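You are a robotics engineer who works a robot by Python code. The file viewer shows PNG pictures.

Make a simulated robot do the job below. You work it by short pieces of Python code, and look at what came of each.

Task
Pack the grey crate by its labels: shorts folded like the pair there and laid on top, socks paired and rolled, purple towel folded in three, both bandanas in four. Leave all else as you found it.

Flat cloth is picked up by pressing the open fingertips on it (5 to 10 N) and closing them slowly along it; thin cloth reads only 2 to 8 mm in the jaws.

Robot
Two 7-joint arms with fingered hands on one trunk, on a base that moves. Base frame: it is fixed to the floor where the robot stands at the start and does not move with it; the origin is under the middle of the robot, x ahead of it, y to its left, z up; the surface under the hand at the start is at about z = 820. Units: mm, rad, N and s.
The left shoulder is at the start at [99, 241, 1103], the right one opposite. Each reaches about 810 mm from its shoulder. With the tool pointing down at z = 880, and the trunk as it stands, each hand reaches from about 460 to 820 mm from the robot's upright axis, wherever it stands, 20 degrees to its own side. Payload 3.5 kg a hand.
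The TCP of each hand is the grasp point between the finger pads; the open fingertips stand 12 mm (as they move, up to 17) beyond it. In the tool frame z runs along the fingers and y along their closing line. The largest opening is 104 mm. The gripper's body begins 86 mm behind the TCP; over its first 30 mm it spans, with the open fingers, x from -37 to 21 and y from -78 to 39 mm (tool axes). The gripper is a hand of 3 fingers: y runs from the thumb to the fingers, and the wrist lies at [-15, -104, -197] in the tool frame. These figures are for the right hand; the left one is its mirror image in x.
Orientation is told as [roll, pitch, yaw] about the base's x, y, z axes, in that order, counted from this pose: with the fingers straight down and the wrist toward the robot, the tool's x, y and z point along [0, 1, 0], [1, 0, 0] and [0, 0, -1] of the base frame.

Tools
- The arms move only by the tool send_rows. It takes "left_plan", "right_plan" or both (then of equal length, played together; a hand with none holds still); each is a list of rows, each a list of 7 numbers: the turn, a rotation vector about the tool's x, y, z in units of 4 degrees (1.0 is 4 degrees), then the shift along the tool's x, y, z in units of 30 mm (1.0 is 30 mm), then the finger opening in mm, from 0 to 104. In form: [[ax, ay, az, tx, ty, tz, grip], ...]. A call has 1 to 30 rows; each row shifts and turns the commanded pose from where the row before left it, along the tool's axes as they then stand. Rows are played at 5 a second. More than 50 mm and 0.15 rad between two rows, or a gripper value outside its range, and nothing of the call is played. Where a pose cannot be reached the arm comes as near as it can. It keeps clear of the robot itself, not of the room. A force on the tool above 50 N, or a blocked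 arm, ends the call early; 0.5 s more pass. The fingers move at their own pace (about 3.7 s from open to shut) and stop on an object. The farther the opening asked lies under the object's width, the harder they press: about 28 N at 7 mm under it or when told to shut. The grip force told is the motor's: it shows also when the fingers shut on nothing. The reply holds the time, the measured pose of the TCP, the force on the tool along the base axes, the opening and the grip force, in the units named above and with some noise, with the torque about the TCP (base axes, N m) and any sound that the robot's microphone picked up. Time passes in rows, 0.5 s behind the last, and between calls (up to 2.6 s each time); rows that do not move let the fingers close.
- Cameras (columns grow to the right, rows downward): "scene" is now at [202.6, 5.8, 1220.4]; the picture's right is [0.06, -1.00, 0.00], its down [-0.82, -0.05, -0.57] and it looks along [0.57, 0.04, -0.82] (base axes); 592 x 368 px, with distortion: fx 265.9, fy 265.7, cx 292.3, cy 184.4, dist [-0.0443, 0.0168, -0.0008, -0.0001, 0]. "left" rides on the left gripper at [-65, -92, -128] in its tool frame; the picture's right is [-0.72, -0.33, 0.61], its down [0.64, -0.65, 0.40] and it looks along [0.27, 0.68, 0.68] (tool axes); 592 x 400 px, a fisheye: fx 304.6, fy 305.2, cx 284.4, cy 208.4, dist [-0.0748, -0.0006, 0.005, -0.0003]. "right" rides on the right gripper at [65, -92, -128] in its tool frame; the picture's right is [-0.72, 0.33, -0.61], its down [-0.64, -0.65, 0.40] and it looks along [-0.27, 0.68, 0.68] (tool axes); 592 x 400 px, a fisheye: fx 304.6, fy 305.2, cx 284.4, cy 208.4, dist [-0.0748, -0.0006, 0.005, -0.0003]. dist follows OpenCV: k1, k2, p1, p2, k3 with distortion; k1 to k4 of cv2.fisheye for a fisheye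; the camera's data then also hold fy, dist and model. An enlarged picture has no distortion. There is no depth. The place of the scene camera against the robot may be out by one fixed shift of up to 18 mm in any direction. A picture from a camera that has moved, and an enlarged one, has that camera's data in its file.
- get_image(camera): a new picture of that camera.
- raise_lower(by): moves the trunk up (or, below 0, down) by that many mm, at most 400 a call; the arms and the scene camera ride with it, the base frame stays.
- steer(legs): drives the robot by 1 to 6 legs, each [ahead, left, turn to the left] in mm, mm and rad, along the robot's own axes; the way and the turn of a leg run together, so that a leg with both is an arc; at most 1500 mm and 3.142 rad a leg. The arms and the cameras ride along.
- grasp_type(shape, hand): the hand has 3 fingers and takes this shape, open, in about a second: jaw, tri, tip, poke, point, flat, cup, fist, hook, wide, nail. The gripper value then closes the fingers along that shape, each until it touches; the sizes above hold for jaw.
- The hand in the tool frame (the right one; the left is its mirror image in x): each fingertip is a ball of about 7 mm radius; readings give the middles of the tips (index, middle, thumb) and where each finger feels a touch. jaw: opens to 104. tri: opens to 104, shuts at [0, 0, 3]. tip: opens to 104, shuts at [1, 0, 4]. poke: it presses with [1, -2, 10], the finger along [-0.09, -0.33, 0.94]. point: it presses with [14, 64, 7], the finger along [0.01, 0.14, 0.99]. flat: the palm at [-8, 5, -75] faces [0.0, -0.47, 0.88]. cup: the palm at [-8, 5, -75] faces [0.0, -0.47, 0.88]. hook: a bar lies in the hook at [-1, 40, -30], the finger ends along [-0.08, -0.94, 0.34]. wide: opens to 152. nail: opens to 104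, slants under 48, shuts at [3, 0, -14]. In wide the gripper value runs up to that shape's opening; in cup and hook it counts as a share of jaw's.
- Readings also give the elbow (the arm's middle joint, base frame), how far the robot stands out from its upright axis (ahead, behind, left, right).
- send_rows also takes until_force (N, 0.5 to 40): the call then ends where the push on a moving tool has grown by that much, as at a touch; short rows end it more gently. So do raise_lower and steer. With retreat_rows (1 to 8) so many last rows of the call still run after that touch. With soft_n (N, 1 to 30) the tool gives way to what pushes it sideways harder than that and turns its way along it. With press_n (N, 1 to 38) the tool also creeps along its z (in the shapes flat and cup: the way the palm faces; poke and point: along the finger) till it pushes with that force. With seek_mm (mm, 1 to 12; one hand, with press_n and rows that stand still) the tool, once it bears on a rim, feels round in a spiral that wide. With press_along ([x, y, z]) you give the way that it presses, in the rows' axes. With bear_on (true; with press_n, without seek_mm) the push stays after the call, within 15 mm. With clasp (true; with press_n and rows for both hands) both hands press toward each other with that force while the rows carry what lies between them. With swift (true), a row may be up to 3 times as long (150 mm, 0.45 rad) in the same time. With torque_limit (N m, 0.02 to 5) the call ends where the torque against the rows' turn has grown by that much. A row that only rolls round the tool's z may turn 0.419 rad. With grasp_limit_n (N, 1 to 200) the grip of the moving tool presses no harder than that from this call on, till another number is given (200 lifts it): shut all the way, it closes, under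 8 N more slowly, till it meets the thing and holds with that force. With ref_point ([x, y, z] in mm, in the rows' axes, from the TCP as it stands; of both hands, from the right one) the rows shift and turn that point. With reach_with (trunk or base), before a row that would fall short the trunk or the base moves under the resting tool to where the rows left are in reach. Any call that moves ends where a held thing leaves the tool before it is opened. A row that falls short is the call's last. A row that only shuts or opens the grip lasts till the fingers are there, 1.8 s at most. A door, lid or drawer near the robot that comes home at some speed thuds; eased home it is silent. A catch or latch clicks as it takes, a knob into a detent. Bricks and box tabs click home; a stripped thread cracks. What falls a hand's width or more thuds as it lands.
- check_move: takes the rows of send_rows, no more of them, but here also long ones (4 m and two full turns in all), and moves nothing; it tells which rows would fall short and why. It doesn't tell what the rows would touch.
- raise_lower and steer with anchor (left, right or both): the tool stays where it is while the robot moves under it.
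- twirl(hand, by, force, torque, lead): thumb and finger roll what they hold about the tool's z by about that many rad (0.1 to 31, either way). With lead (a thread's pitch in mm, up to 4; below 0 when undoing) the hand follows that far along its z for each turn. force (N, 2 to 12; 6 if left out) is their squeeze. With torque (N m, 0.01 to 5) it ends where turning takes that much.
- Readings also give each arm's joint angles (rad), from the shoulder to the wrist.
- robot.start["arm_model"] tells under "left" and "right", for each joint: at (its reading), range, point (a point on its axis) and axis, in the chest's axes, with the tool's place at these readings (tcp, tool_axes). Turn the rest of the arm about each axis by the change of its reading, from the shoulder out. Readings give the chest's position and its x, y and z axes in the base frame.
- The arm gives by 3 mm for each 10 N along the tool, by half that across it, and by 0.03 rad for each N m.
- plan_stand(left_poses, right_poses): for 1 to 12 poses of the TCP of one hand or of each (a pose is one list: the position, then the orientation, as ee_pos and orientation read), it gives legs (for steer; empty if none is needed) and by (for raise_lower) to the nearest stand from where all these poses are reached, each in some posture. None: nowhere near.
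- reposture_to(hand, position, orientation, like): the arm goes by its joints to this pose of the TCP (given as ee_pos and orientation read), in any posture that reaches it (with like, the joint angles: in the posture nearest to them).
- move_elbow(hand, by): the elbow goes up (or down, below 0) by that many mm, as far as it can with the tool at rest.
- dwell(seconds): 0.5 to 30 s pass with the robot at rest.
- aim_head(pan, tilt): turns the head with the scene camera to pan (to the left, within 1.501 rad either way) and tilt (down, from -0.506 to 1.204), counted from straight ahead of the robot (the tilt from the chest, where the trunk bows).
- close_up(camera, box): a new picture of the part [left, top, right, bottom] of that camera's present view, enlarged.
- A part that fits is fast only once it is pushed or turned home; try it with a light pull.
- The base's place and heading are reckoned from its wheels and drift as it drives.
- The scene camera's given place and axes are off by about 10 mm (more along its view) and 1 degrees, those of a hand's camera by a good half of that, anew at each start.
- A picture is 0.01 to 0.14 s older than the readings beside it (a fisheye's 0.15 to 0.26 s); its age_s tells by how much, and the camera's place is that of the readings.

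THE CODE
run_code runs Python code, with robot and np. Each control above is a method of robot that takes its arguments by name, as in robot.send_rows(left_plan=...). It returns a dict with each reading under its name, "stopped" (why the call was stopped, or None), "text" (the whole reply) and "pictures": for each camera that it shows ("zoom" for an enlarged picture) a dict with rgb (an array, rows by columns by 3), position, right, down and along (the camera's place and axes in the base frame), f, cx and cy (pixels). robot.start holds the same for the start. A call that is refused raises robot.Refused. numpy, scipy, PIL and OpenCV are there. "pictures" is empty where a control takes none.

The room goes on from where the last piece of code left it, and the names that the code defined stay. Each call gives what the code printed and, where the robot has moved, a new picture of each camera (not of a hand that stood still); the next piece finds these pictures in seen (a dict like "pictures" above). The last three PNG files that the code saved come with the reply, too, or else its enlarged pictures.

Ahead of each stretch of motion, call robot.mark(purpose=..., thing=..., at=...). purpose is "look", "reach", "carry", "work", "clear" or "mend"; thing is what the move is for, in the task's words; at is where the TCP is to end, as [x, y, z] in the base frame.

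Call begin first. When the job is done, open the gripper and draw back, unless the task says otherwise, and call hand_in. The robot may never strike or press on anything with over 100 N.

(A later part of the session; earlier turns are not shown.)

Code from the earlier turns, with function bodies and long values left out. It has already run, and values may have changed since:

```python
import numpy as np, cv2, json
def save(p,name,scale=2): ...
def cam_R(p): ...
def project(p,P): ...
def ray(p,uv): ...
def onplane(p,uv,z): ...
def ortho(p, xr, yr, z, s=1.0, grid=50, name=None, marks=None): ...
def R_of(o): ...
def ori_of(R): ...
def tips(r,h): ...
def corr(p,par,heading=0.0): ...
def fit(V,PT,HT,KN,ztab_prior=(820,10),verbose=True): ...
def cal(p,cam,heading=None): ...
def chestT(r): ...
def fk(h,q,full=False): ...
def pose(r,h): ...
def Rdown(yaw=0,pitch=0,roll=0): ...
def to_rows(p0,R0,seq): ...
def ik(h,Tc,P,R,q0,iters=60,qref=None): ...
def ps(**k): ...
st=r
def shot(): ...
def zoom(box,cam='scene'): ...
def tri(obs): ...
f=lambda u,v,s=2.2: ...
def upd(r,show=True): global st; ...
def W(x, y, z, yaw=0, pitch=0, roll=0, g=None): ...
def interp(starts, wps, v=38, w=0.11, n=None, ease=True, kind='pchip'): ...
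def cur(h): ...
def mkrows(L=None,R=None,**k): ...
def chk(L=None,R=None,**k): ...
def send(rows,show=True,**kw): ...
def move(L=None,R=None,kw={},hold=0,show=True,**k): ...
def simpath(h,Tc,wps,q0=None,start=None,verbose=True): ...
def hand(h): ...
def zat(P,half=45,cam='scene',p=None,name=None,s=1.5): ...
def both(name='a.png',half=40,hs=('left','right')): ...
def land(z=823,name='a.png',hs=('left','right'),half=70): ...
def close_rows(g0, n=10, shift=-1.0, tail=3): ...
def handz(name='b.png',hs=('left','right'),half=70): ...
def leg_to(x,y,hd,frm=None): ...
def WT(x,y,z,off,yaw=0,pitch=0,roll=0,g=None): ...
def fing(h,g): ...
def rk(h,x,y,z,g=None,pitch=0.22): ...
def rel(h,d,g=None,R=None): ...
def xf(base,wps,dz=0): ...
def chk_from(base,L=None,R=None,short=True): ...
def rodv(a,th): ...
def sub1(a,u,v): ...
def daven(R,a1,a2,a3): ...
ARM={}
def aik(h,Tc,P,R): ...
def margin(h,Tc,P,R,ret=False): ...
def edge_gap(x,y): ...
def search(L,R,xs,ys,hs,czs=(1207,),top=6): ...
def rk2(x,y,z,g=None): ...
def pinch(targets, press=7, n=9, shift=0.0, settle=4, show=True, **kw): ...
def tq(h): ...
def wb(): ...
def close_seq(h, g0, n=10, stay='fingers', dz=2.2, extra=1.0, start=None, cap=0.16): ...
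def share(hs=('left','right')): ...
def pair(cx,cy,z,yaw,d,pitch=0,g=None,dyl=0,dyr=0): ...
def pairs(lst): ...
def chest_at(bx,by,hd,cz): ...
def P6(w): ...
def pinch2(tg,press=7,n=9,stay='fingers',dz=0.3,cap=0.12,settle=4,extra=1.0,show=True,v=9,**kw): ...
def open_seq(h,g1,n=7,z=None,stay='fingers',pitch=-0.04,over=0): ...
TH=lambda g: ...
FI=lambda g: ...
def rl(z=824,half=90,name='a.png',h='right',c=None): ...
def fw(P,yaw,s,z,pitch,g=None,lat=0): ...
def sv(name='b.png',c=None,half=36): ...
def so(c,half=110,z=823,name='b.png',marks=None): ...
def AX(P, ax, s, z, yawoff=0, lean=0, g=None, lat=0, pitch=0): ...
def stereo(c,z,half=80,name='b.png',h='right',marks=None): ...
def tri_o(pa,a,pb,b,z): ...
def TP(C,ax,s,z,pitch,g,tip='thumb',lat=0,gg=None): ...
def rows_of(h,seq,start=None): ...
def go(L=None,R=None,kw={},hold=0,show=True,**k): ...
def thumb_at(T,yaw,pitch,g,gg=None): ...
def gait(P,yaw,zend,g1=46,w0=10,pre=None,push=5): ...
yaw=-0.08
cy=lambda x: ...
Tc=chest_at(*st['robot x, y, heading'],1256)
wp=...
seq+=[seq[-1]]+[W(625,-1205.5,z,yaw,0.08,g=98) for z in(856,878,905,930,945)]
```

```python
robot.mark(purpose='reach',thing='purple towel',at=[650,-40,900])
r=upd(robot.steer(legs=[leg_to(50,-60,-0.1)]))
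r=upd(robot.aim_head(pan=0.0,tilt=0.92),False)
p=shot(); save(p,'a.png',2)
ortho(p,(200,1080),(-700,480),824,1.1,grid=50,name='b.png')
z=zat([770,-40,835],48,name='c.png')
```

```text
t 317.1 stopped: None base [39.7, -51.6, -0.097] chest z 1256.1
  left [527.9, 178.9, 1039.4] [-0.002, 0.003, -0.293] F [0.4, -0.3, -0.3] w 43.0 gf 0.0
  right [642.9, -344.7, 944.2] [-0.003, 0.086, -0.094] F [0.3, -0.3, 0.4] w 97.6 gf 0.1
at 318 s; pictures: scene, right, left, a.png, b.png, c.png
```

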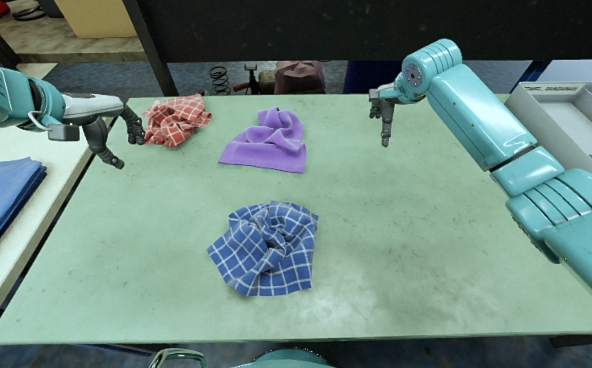

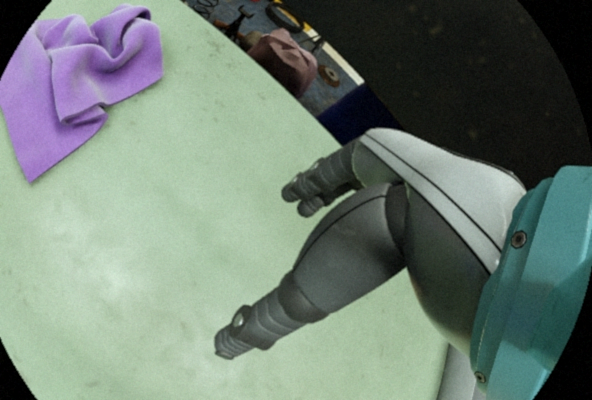

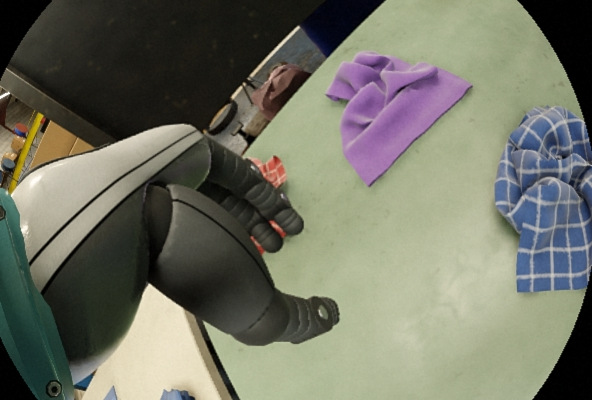

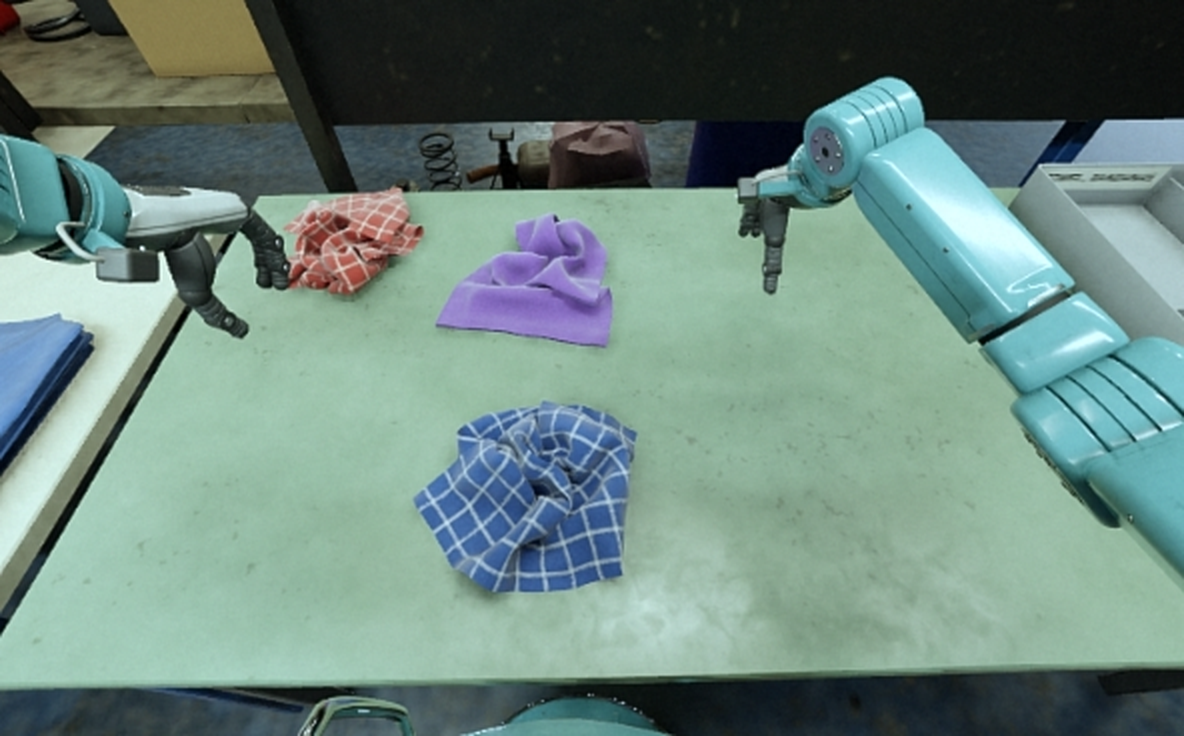

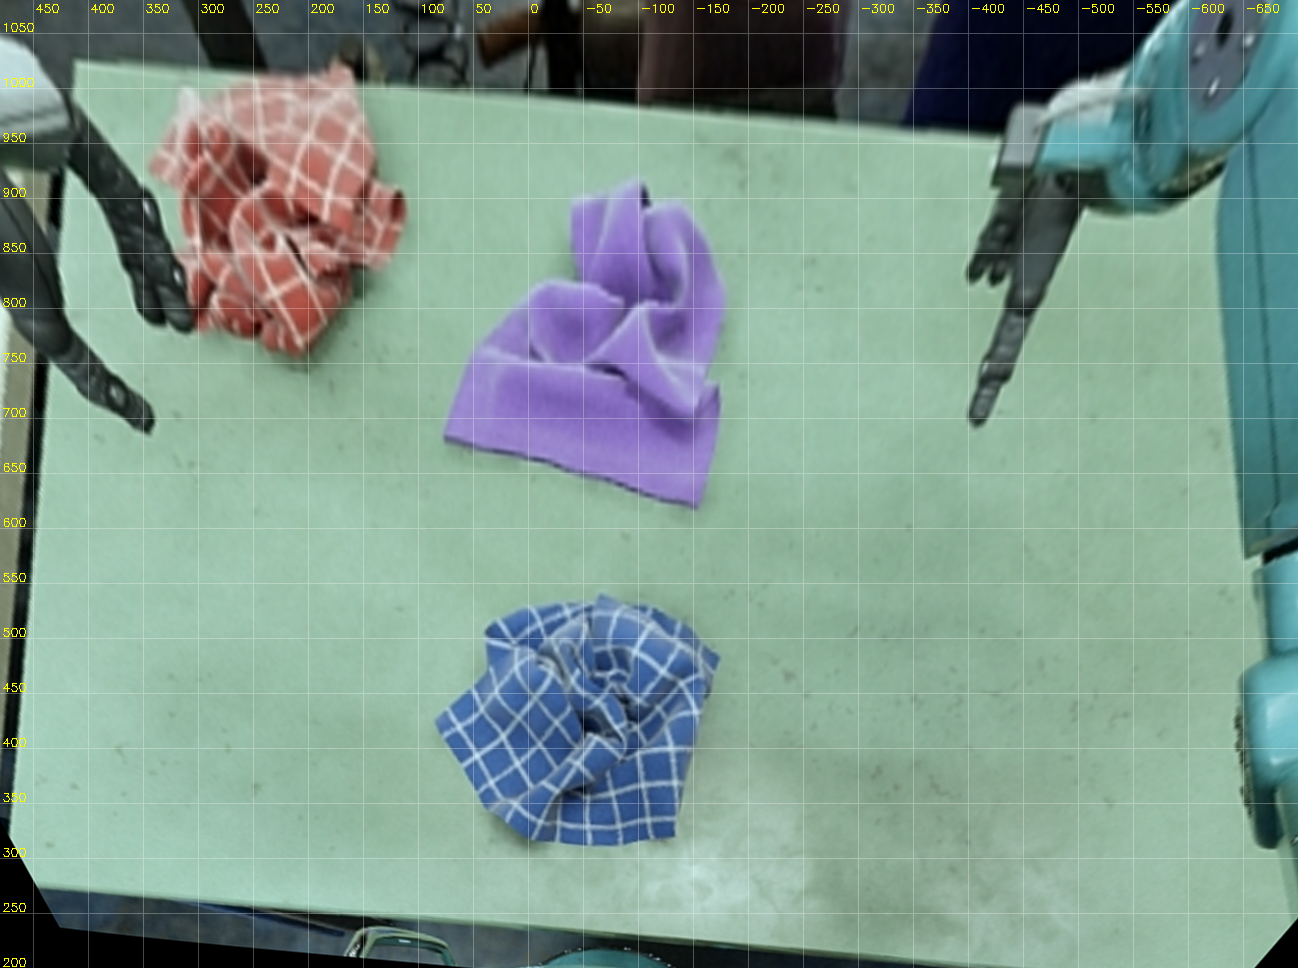

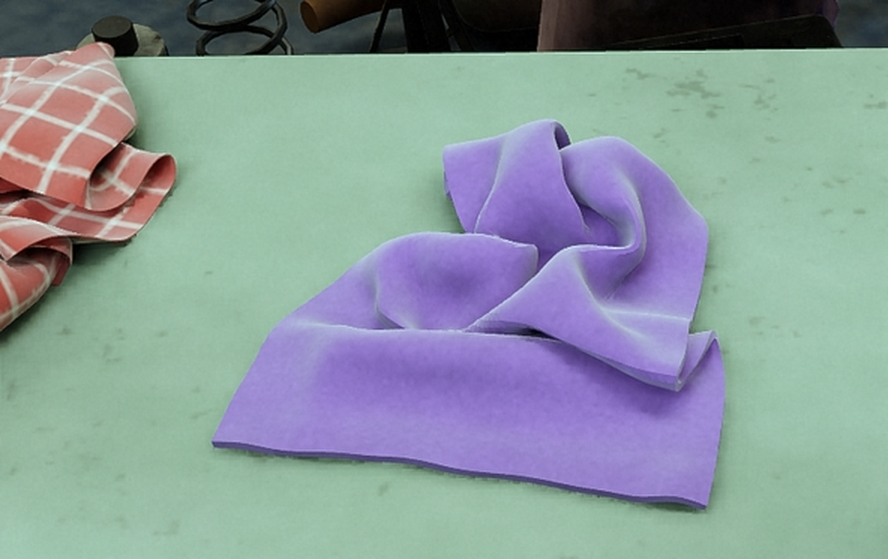

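```python
z=zat([680,-40,825],40); ortho(z,(580,800),(-200,120),824,3.2,grid=20,name='a.png')
Lc=np.array([681,76.]); Rc=np.array([618,-154.]); M=(Lc+Rc)/2; ty=-0.267
L0=[TP(M,ty,-11,831,-0.08,46,lat=97)]; R0=[TP(M,ty,-11,831,-0.08,46,lat=-97)]
for b in [(39.7,-51.6,-0.097),(90,-20,-0.2),(110,0,-0.2)]:
  for cz in(1256,1207):
    Tc=chest_at(*b,cz); print(b,cz,[round(float(margin(h,Tc,P,R)),2) for h,w in(('left',L0),('right',R0)) for P,R,g in w])
ya=-0.076
def two(x,z,pit,d=97,y0=-450,g=None):
    y=y0+(x-550)*np.tan(ya); return W(x-d*np.sin(ya),y+d*np.cos(ya),z,ya,pit,g=g),W(x+d*np.sin(ya),y-d*np.cos(ya),z,ya,pit,g=g)
ps_=[two(740,1190,0),two(480,940,0),two(590,855,0.7),two(700,835,0.1),two(490,860,-0.7),two(400,850,-0.2)]
for b in [(85,-415,ya),(50,-415,ya)]:
  for cz in(1256,1207,1320):
    Tc=chest_at(*b,cz); print(b,cz,[round(float(margin('left',Tc,a[0],a[1])),2) for a,_ in ps_])
```

```text
(39.7, -51.6, -0.097) 1256 [0.57, 0.46]
(39.7, -51.6, -0.097) 1207 [0.86, 0.54]
(90, -20, -0.2) 1256 [1.03, 0.52]
(90, -20, -0.2) 1207 [0.86, 0.58]
(110, 0, -0.2) 1256 [0.97, 0.62]
(110, 0, -0.2) 1207 [0.8, 0.67]
(85, -415, -0.076) 1256 [0.52, 0.23, 0.37, 0.44, 0.53, 0.21]
(85, -415, -0.076) 1207 [0.47, 0.13, 0.61, 0.71, 0.33, 0.05]
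(85, -415, -0.076) 1320 [0.51, 0.4, 0.0, 0.04, 0.82, 0.46]
(50, -415, -0.076) 1256 [0.19, 0.34, 0.05, 0.14, 0.59, 0.27]
(50, -415, -0.076) 1207 [0.15, 0.24, 0.28, 0.4, 0.4, 0.11]
(50, -415, -0.076) 1320 [0.18, 0.51, -0.31, -0.26, 0.85, 0.52]
at 318 s; pictures: a.png
```

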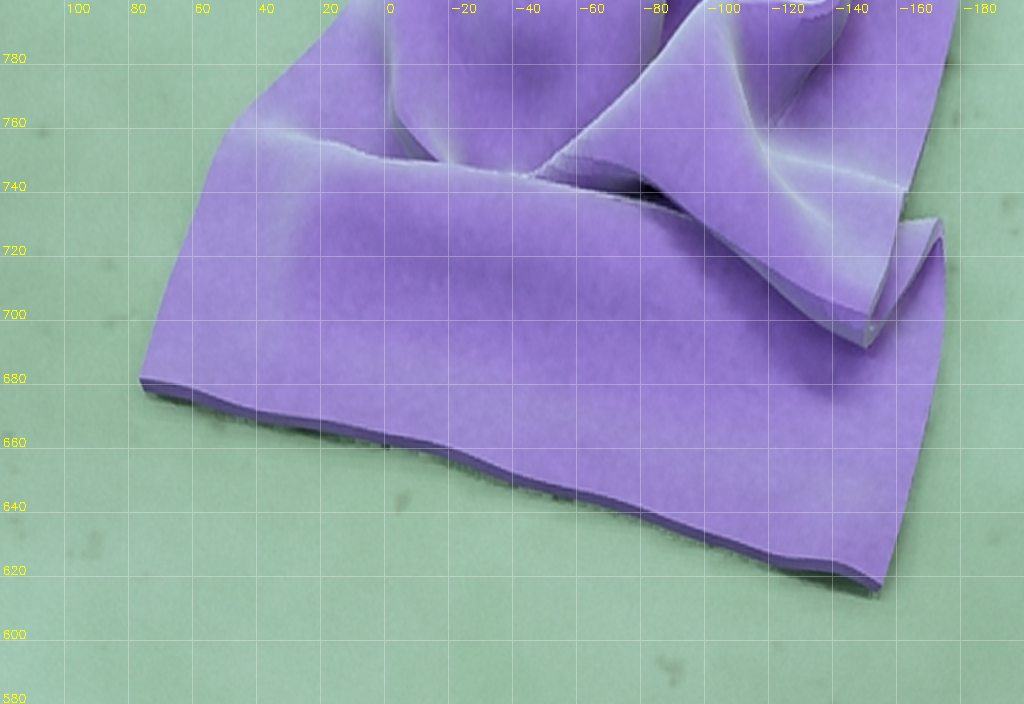

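```python
Lc=np.array([680,76.]); Rc=np.array([616.5,-153.]); M=(Lc+Rc)/2; ty=-0.27
def tw(s,z,pit,g,lat=97): return TP(M,ty,s,z,pit,g,lat=lat),TP(M,ty,s,z,pit,g,lat=-lat)
L,R=pairs([tw(-25,900,-0.08,46,110),tw(-12,846,-0.08,44)])
robot.mark(purpose='reach',thing='purple towel',at=R[-1][0].tolist())
r=go(L,R)
ims=[]
for h in('left','right'):
    P=st[h+'_ee_pos']; ims.append(ortho(hand(h),(P[0]-70,P[0]+70),(P[1]-70,P[1]+70),824,4.5,grid=20,name='a.png',marks=tips(st,h)))
save(np.hstack([i[:620,:620] for i in ims]),'a.png',1)
```

```text
9 rows: left hand would fall short: row 5, 6, 7, 8, 9 (row 5: joint 1, 2 at its end (1 is at the shoulder); short by 9.0 mm and 0.0 rad; another posture of the arm reaches the last pose; with reach_with the robot looks for a place from which the rows are in reach)
Traceback (most recent call last):
  File "code123", line 5, in <module>
    r=go(L,R)
  File "code91", line 3, in go
    if 'every' not in t: raise RuntimeError('not in reach')
                         ^^^^^^^^^^^^^^^^^^^^^^^^^^^^^^^^^^
RuntimeError: not in reach
at 318 s; pictures: scene
```

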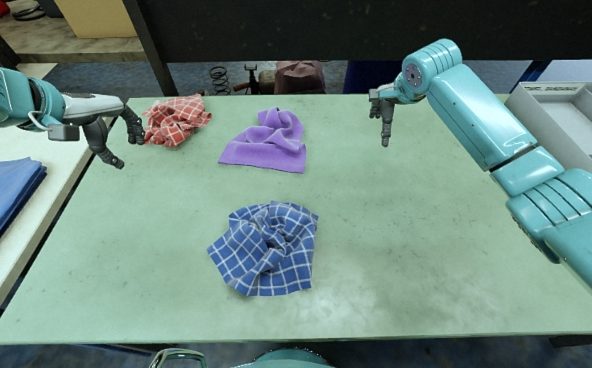

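```python
print(st['left_joint angles'],st['left_elbow'],st['right_joint angles'],st['right_elbow'])
print(ARM['left']['rng'])
Tc=chest_at(*st['robot x, y, heading'],1256)
Lp=tw(-35,925,-0.08,46,125)[0]
for P,R_,g in [Lp,L[-1]]:
    m,Q=margin('left',Tc,P,R_,True); print(round(m,2),np.round(Q,2))
m,Q=margin('right',Tc,R[-1][0],R[-1][1],True); print(round(m,2),np.round(Q,2))
t=chk(R=R)
```

```text
[-0.616, 2.15, 0.442, 2.182, 1.07, -0.646, 1.164] [274.0, 412.0, 1371.0] [0.995, 0.438, -0.705, 1.286, 0.567, -1.328, 0.468] [292.0, -431.0, 1098.0]
[[-1.152  2.967]
 [-0.401  2.566]
 [-2.566  2.566]
 [ 0.035  2.513]
 [-2.862  2.862]
 [-2.007  2.007]
 [-3.002  3.002]]
1.06 [ 1.27  0.67 -1.41  1.45  0.76 -0.89  0.82]
0.66 [ 0.95  0.4  -0.99  1.16  0.52 -0.86  0.56]
0.49 [ 1.19  0.08 -1.54  1.07  0.41 -1.15  1.45]
9 rows: every row is in reach
at 318 s; pictures: scene
```

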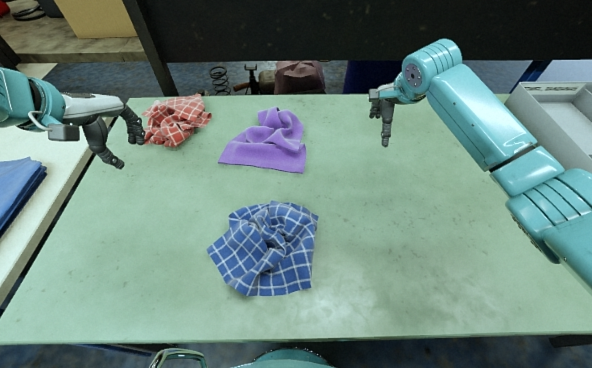

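```python
Lp=tw(-45,950,-0.08,46,135)[0]
m,Q=margin('left',Tc,Lp[0],Lp[1],True)
robot.mark(purpose='reach',thing='purple towel',at=L[-1][0].tolist())
r=upd(robot.reposture_to(hand='left',position=Lp[0].tolist(),orientation=list(map(float,ori_of(Lp[1]))),like=[float(q) for q in Q]))
print(st['left_joint angles'],st['left_elbow'])
L,R=pairs([tw(-25,900,-0.08,46,112),tw(-12,846,-0.08,44)])
r=go(L,R)
def hh(z=824,half=70,name='a.png',c=None):
    ims=[]
    for h in('left','right'):
        P=st[h+'_ee_pos']; ims.append(ortho(hand(h),(P[0]-half,P[0]+half),(P[1]-half,P[1]+half),z,315/half,grid=20,name=name,marks=tips(st,h)))
    save(np.hstack([i[:625,:625] for i in ims]),name,1)
hh()
```

```text
t 321.9 stopped: None base [39.7, -51.2, -0.097] chest z 1257.0
  left [670.6, 95.6, 954.9] [0.002, -0.082, -0.267] F [0.4, 0.4, -0.1] w 43.0 gf 0.1
  right [642.8, -343.8, 944.7] [-0.005, 0.086, -0.094] F [0.3, -1.2, 0.4] w 97.6 gf 0.0
[1.112, 0.688, -1.112, 1.536, 0.723, -1.037, 0.672] [352.0, 330.0, 1136.0]
9 rows: every row is in reach
t 324.6 stopped: None base [39.7, -51.2, -0.097] chest z 1256.5
  left [690.7, 50.0, 850.8] [0.0, -0.082, -0.276] F [0.6, -0.2, 0.0] w 44.1 gf 0.1
  right [639.4, -137.0, 851.2] [0.005, -0.08, -0.271] F [-1.0, 0.0, 0.3] w 44.1 gf 0.1
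   > left joints allow a turn about the tool's z of: [0.349, -1.222]
   > right joints allow a turn about the tool's z of: [0.698, -1.396]
at 325 s; pictures: scene, right, left, a.png
```

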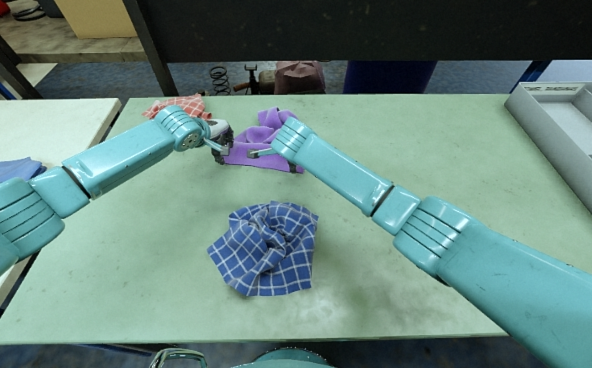

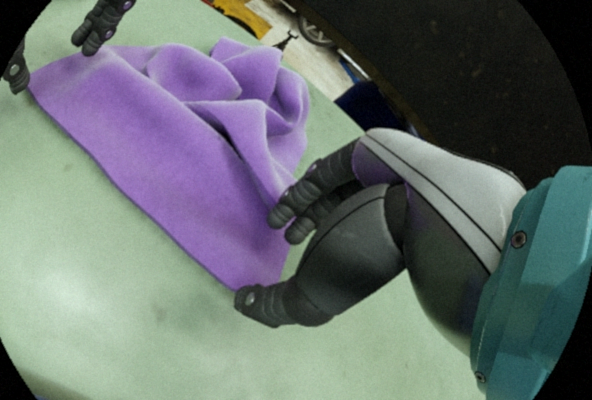

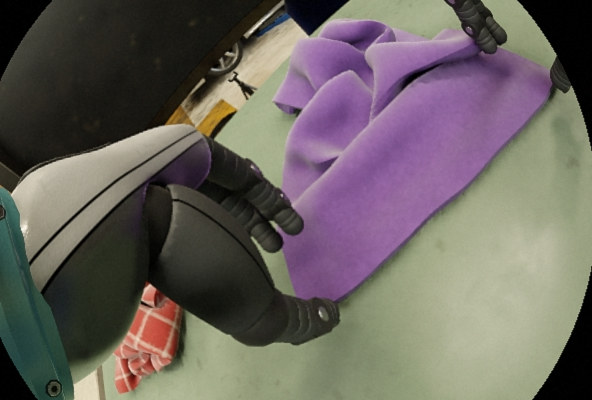

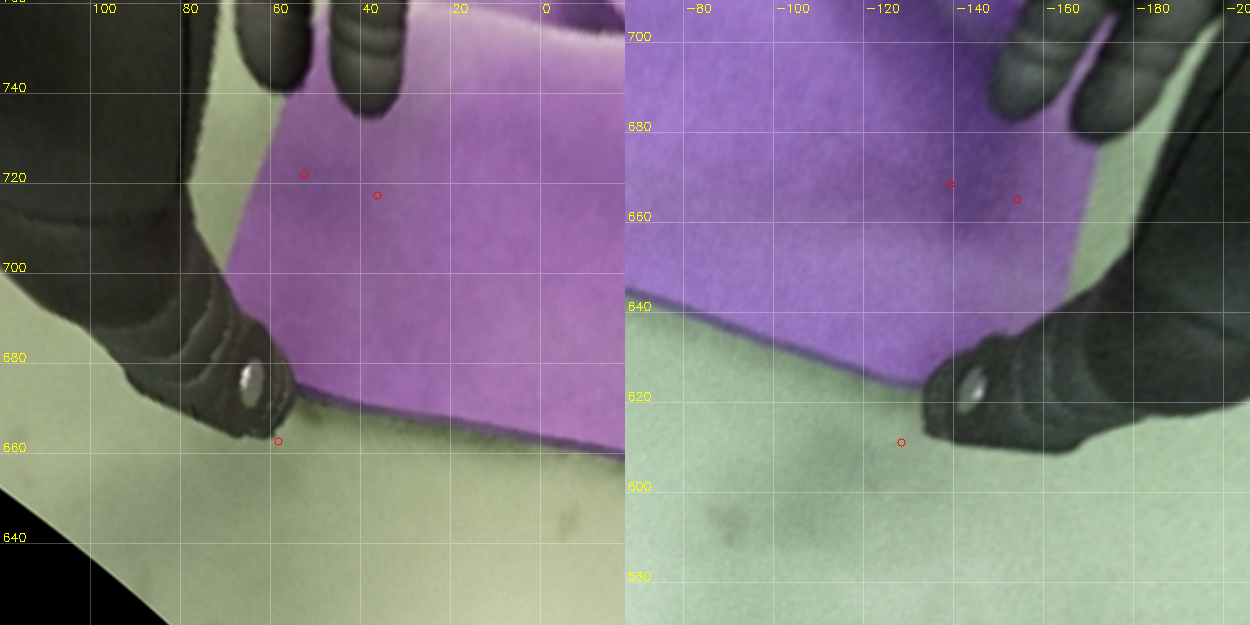

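```python
Lq,Rq=tw(-11,830.5,-0.08,44,96)
robot.mark(purpose='reach',thing='purple towel',at=Rq[0].tolist())
r=pinch2({'left':Lq,'right':Rq},press=7,n=9,stay='fingers',dz=2.5,cap=0.22,settle=3,grasp_limit_n=200)
ims=[]
for h in('left','right'): ims.append(zat(st[h+'_ee_pos'],80,cam=h)['rgb'])
save((255*(np.hstack(ims)/255.)**0.7).astype(np.uint8),'a.png',1.1)
```

```text
t 328.4 stopped: None base [39.7, -51.2, -0.097] chest z 1256.6
  left [710.1, 43.6, 832.0] [-0.007, -0.19, -0.269] F [-1.0, -0.2, 6.9] w 4.5 gf 28.2
  right [659.7, -140.8, 831.1] [0.002, -0.199, -0.267] F [-2.6, -0.1, 6.6] w 7.0 gf 28.4
   > left joints allow a turn about the tool's z of: [0.349, -1.222]
   > right joints allow a turn about the tool's z of: [0.524, -1.047]
at 329 s; pictures: scene, right, left, a.png
```

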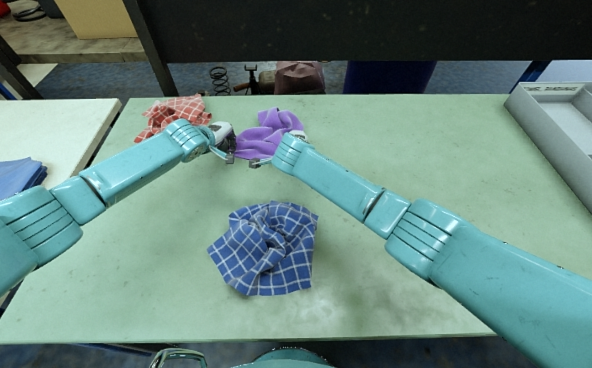

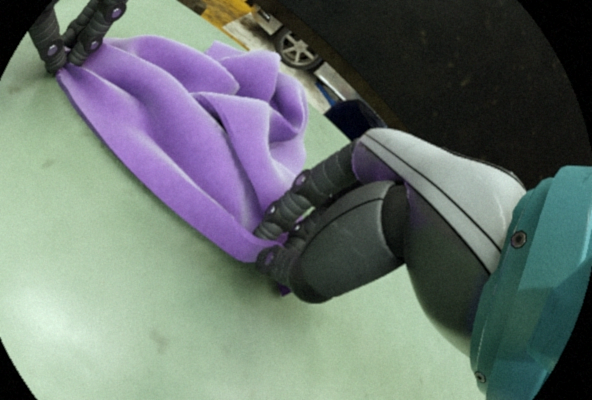

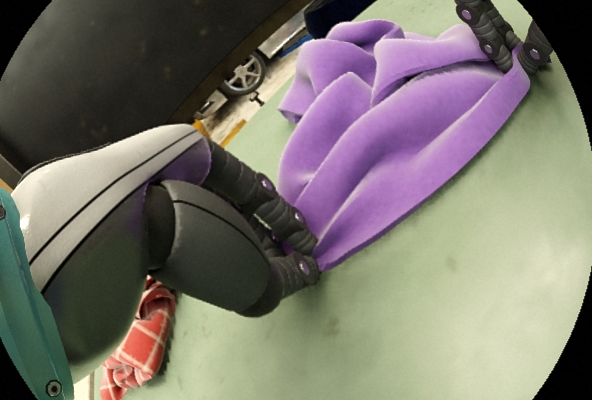

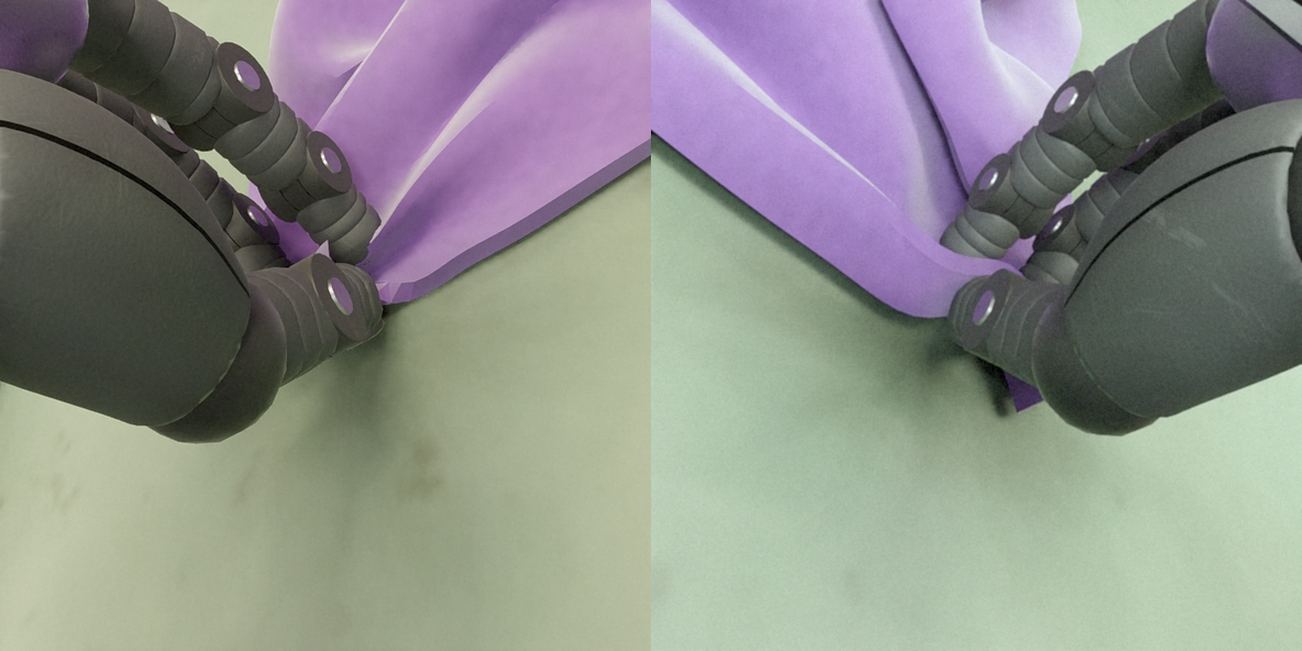

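```python
robot.mark(purpose='carry',thing='purple towel',at=[700,-140,1220])
r=go([rel('left',[0,0,12],0),rel('left',[2,0,60],0)],[rel('right',[0,0,12],0),rel('right',[2,0,60],0)],v=20)
def hz(half=80,name='a.png',s=1.1):
    ims=[zat(st[h+'_ee_pos'],half,cam=h)['rgb'] for h in('left','right')]
    save((255*(np.hstack(ims)/255.)**0.7).astype(np.uint8),name,s)
hz()
```

```text
5 rows: every row is in reach
t 330.3 stopped: None base [39.7, -51.2, -0.097] chest z 1256.3
  left [712.0, 42.5, 887.0] [-0.005, -0.185, -0.269] F [-0.6, -2.3, -0.5] w 0.0 gf 27.8
  right [662.6, -141.0, 886.4] [0.0, -0.192, -0.267] F [-0.8, 1.7, -1.2] w 5.6 gf 28.1
   > left joints allow a turn about the tool's z of: [0.349, -1.396]
   > right joints allow a turn about the tool's z of: [0.698, -1.571]
at 330 s; pictures: scene, right, left, a.png
```

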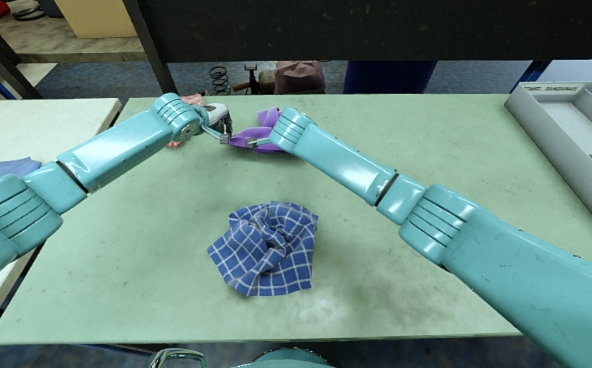

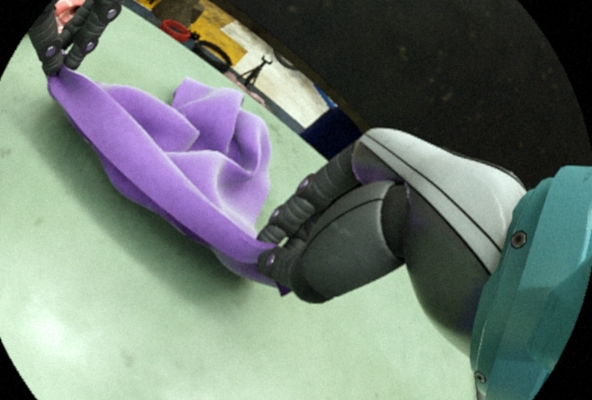

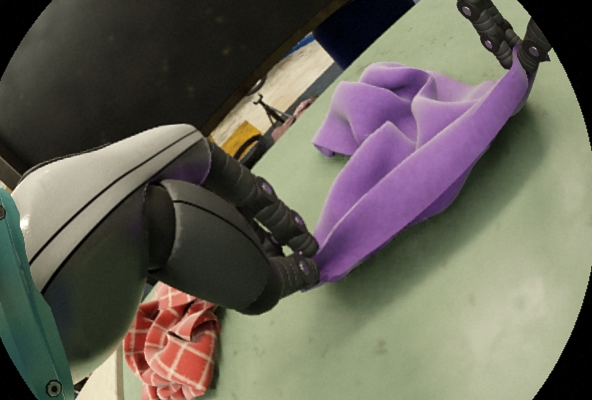

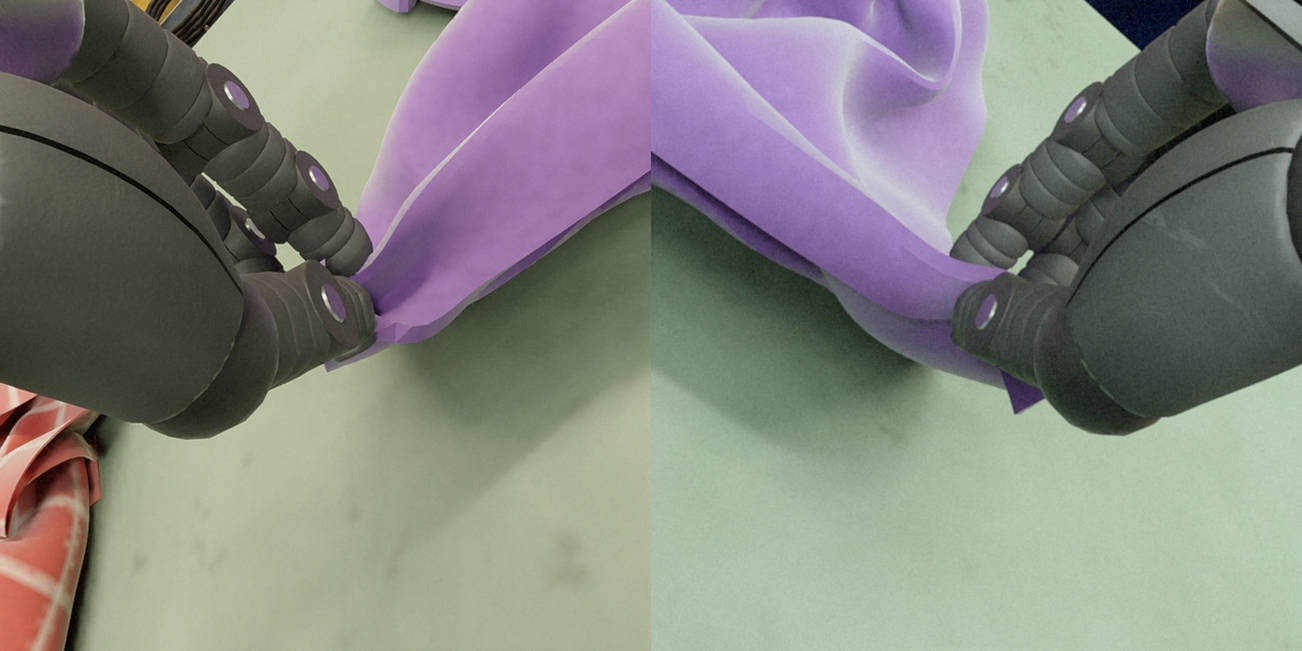

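```python
def pr(x,y,z,yaw,pit,d=185,g=None,sp=0.07): return pair(x,y,z,yaw,d,pit,g,-sp,sp)
L,R=pairs([pr(696,-54,920,-0.26,-0.2),pr(725,-80,1050,-0.19,-0.25),pr(700,-112,1225,-0.1,-0.4)])
robot.mark(purpose='carry',thing='purple towel',at=R[-1][0].tolist())
r=go(L,R,v=30,hold=2)
p=shot(); save(p,'b.png',2)
```

```text
13 rows: every row is in reach
t 333.6 stopped: None base [39.7, -51.2, -0.097] chest z 1256.1
  left [709.0, -19.5, 1225.1] [-0.002, -0.398, -0.166] F [1.0, -0.9, -1.3] w 0.0 gf 27.7
  right [691.5, -203.1, 1226.1] [-0.005, -0.398, -0.033] F [-2.3, -0.1, -1.1] w 5.2 gf 28.3
   > left joints allow a turn about the tool's z of: [1.571, -1.396]
   > right joints allow a turn about the tool's z of: [1.396, -1.571]
at 334 s; pictures: scene, right, left, b.png
```

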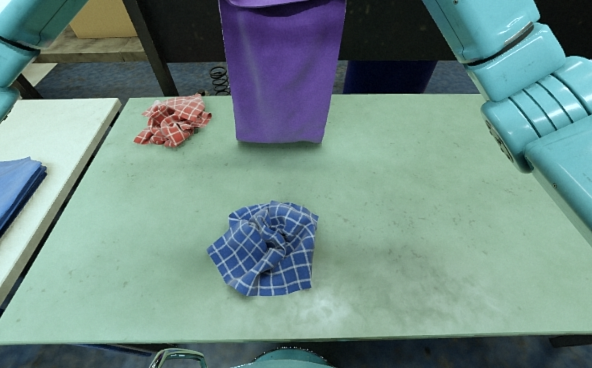

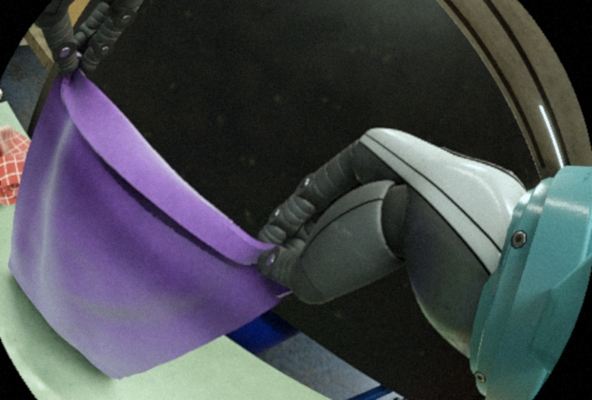

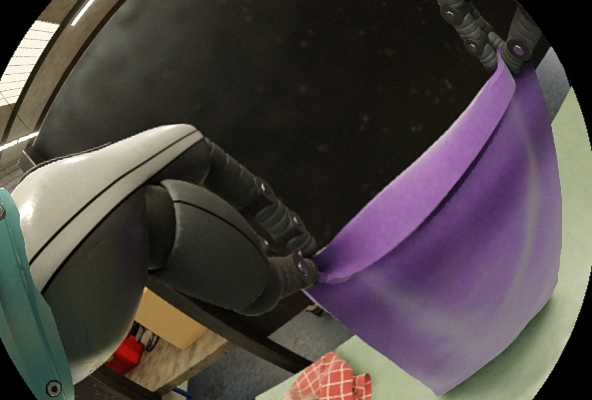

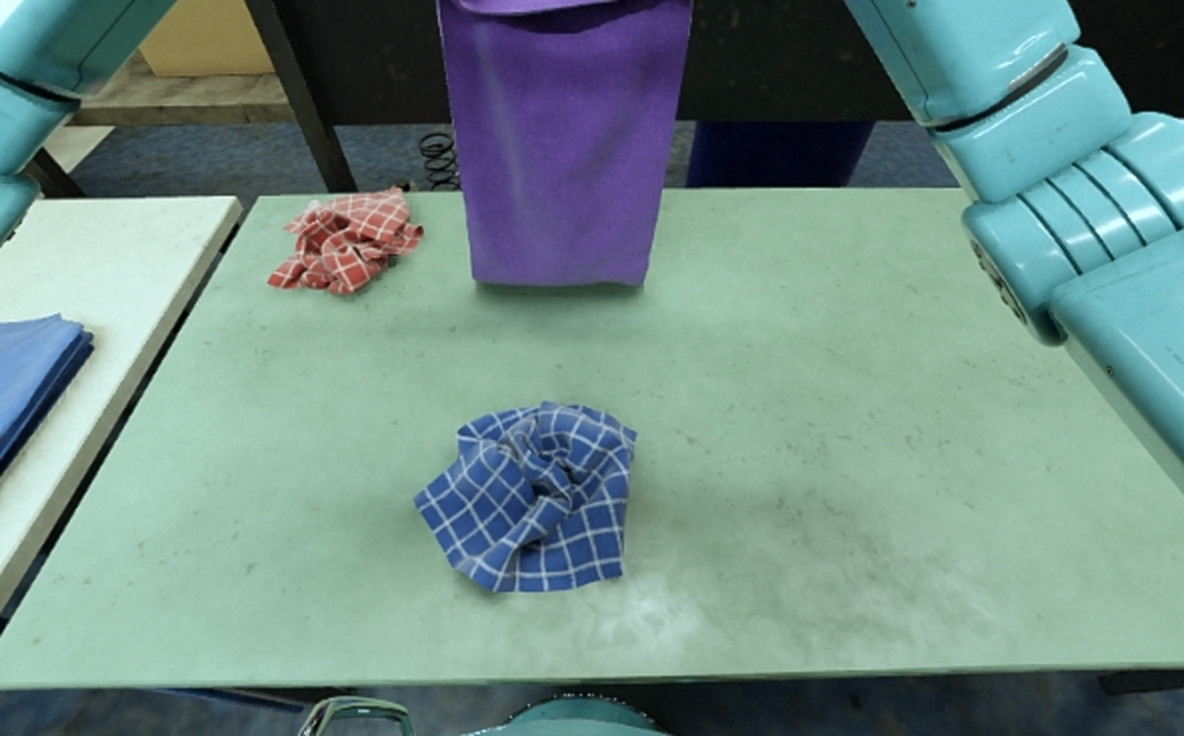

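```python
p=shot(); hl=hand('left'); hr=hand('right')
z=zoom([225,110,335,170]); save(z,'a.png',1.4)
save(np.hstack([hl['rgb'][200:,292:],hr['rgb'][200:,:300]]),'b.png',2)
print(tri([(p,(236,139.5)),(hl,(438,394)),(hr,(9,260))]))
print(tri([(p,(322,141.5)),(hl,(558,290)),(hr,(117,379))]))
```

```text
(array([751.2,  23.6, 842.3]), [2.4, 6.3, 7.9])
(array([ 712.4, -225.8,  845.9]), [4.5, 5.9, 6.9])
at 335 s; pictures: a.png, b.png
```

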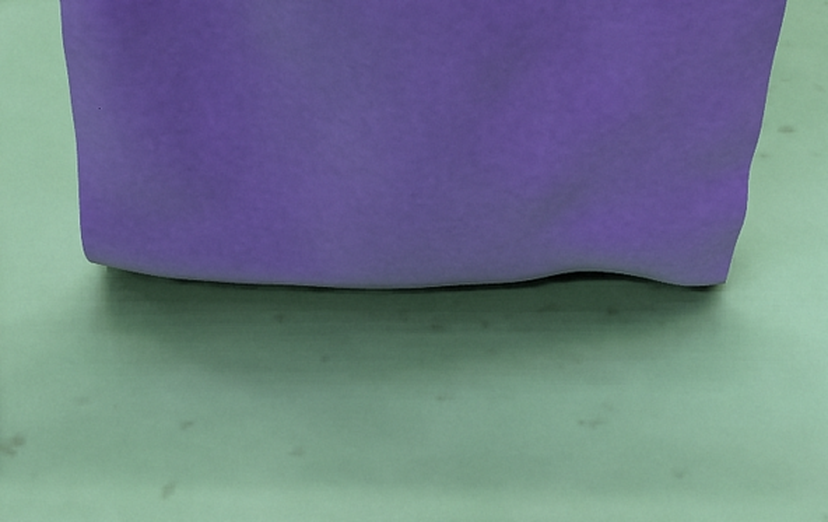

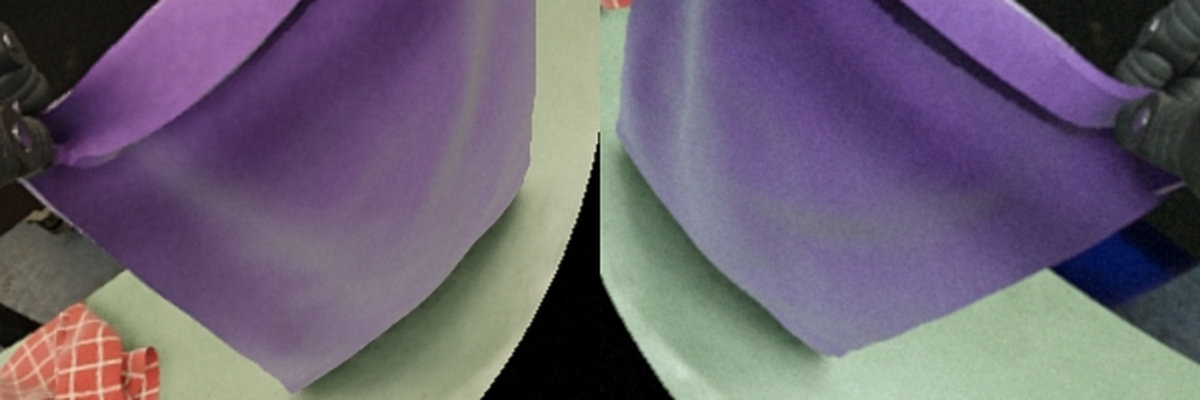

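```python
L,R=pairs([pr(700,-112,1350,-0.1,-0.55)])
robot.mark(purpose='carry',thing='purple towel',at=R[-1][0].tolist())
r=go(L,R,v=30,hold=3)
p=shot(); save(p,'b.png',2)
```

```text
6 rows: every row is in reach
t 336.7 stopped: None base [39.7, -51.2, -0.097] chest z 1256.5
  left [709.0, -20.7, 1349.9] [0.004, -0.552, -0.169] F [1.1, -0.5, -0.9] w 0.0 gf 28.7
  right [690.3, -204.1, 1349.2] [-0.004, -0.548, -0.028] F [-2.9, -0.3, -1.2] w 5.2 gf 27.7
   > left joints allow a turn about the tool's z of: [1.396, -1.396]
   > right joints allow a turn about the tool's z of: [1.222, -1.396]
at 337 s; pictures: scene, right, left, b.png
```

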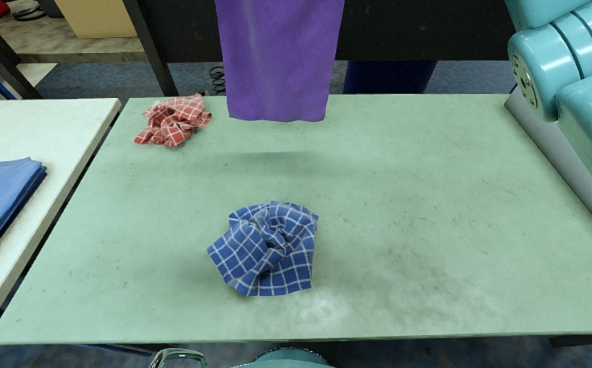

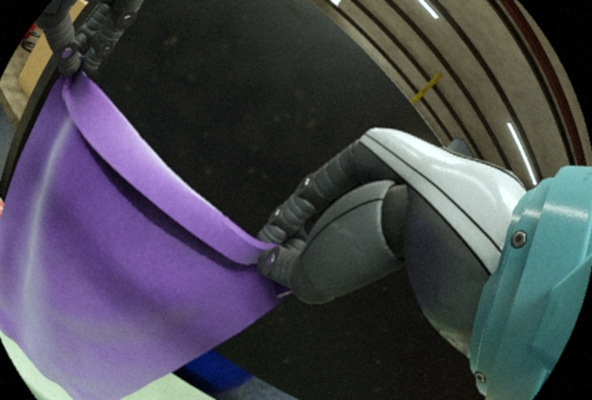

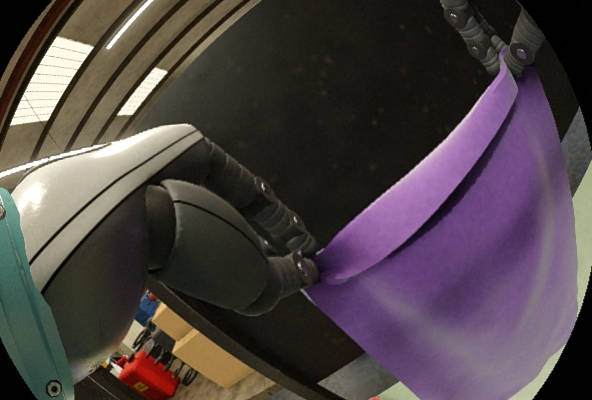

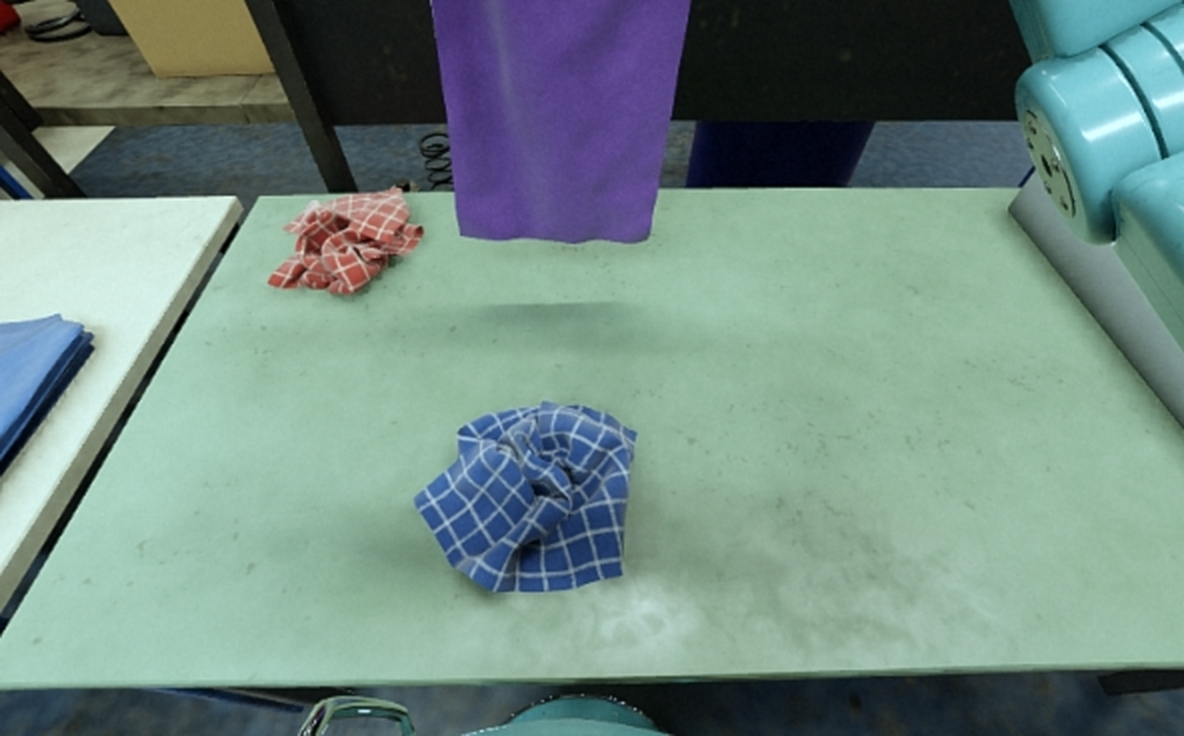

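```python
p=shot()
def onvert(p,uv,P0,yaw):
    d=ray(p,uv)[0]; n=np.array([np.cos(yaw),np.sin(yaw),0]); t=(np.array(P0)-p['position'])@n/(d@n); return (p['position']+t*d).round(1)
for x0 in(695,710,725):
    a=onvert(p,(229.5,117.5),(x0,-112,900),-0.1); b=onvert(p,(325,120.5),(x0,-112,900),-0.1); print(a,b,np.linalg.norm(a-b).round(1))
print(p['position'])
```

```text
[708.2  20.  953.5] [ 684.6 -216.1  943. ] 237.5
[723.5  22.9 941.5] [ 699.2 -219.9  930.7] 244.3
[738.8  25.7 929.5] [ 713.8 -223.8  918.4] 251.0
[ 168.479  -81.463 1376.906]
at 340 s; pictures: none, as the robot has not moved
```

```python
robot.mark(purpose='carry',thing='purple towel',at=[480,-535,975])
r=upd(robot.steer(legs=[leg_to(85,-415,-0.076)]))
bx,by,bh=st['robot x, y, heading']
def B(a,l=0): return (bx+a*np.cos(bh)-l*np.sin(bh),by+a*np.sin(bh)+l*np.cos(bh))
def prb(a,z,pit,l=0,d=185,g=None,sp=0.07,dy=0): return pr(*B(a,l),z,bh+dy,pit,d,g,sp)
L,R=pairs([prb(690,1255,-0.45),prb(670,1212,-0.42),prb(600,1150,-0.36),prb(500,1060,-0.28),prb(405,975,-0.2)])
t=chk(L,R,v=28)
```

```text
t 342.4 stopped: None base [84.9, -411.1, -0.077] chest z 1256.5
  left [752.8, -363.1, 1350.5] [0.003, -0.552, -0.145] F [0.3, -0.8, -0.3] w 0.0 gf 27.8
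  right [738.7, -547.1, 1349.0] [-0.002, -0.548, -0.004] F [-3.7, -0.8, -1.0] w 5.2 gf 28.0
19 rows: every row is in reach
at 343 s; pictures: scene, right, left
```

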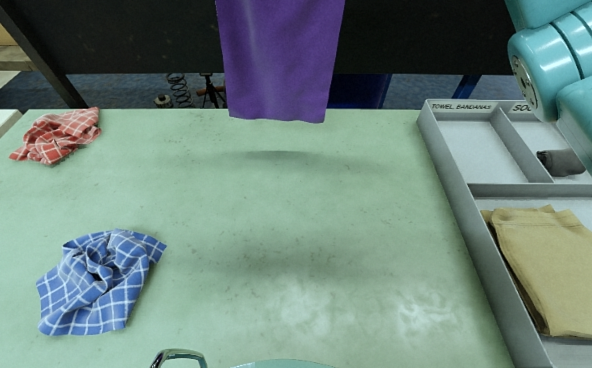

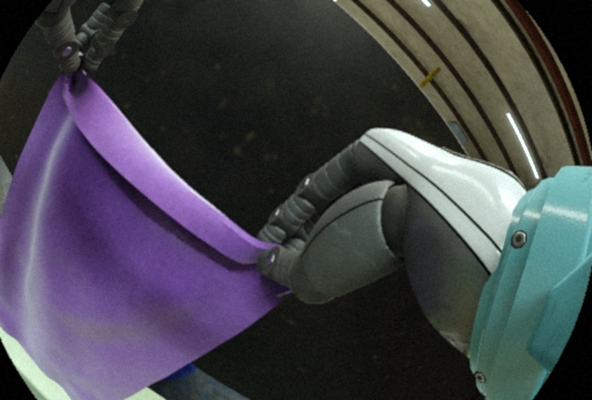

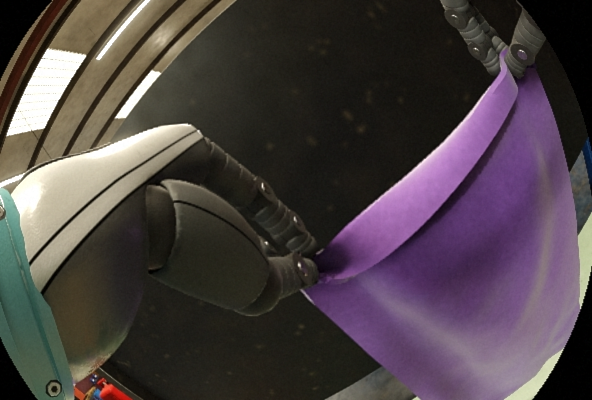

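```python
L,R=pairs([prb(700,1262,-0.48),prb(664,1214,-0.43),prb(595,1153,-0.36),prb(498,1062,-0.28),prb(405,975,-0.2)])
robot.mark(purpose='carry',thing='purple towel',at=R[-1][0].tolist())
r=go(L,R,v=26,hold=1)
p=shot(); save(p,'a.png',2); ortho(p,(380,860),(-680,-220),825,1.8,grid=20,name='b.png')
```

```text
21 rows: every row is in reach
t 348.0 stopped: None base [85.0, -411.4, -0.077] chest z 1255.8
  left [495.8, -349.6, 975.1] [0.005, -0.196, -0.148] F [0.8, -0.8, 0.0] w 0.0 gf 27.5
  right [481.6, -533.7, 975.0] [-0.003, -0.199, -0.005] F [-1.2, 0.1, -0.5] w 5.2 gf 28.4
   > left joints allow a turn about the tool's z of: [4.712, -0.349]
   > right joints allow a turn about the tool's z of: [0.349, -4.712]
at 348 s; pictures: scene, right, left, a.png, b.png
```

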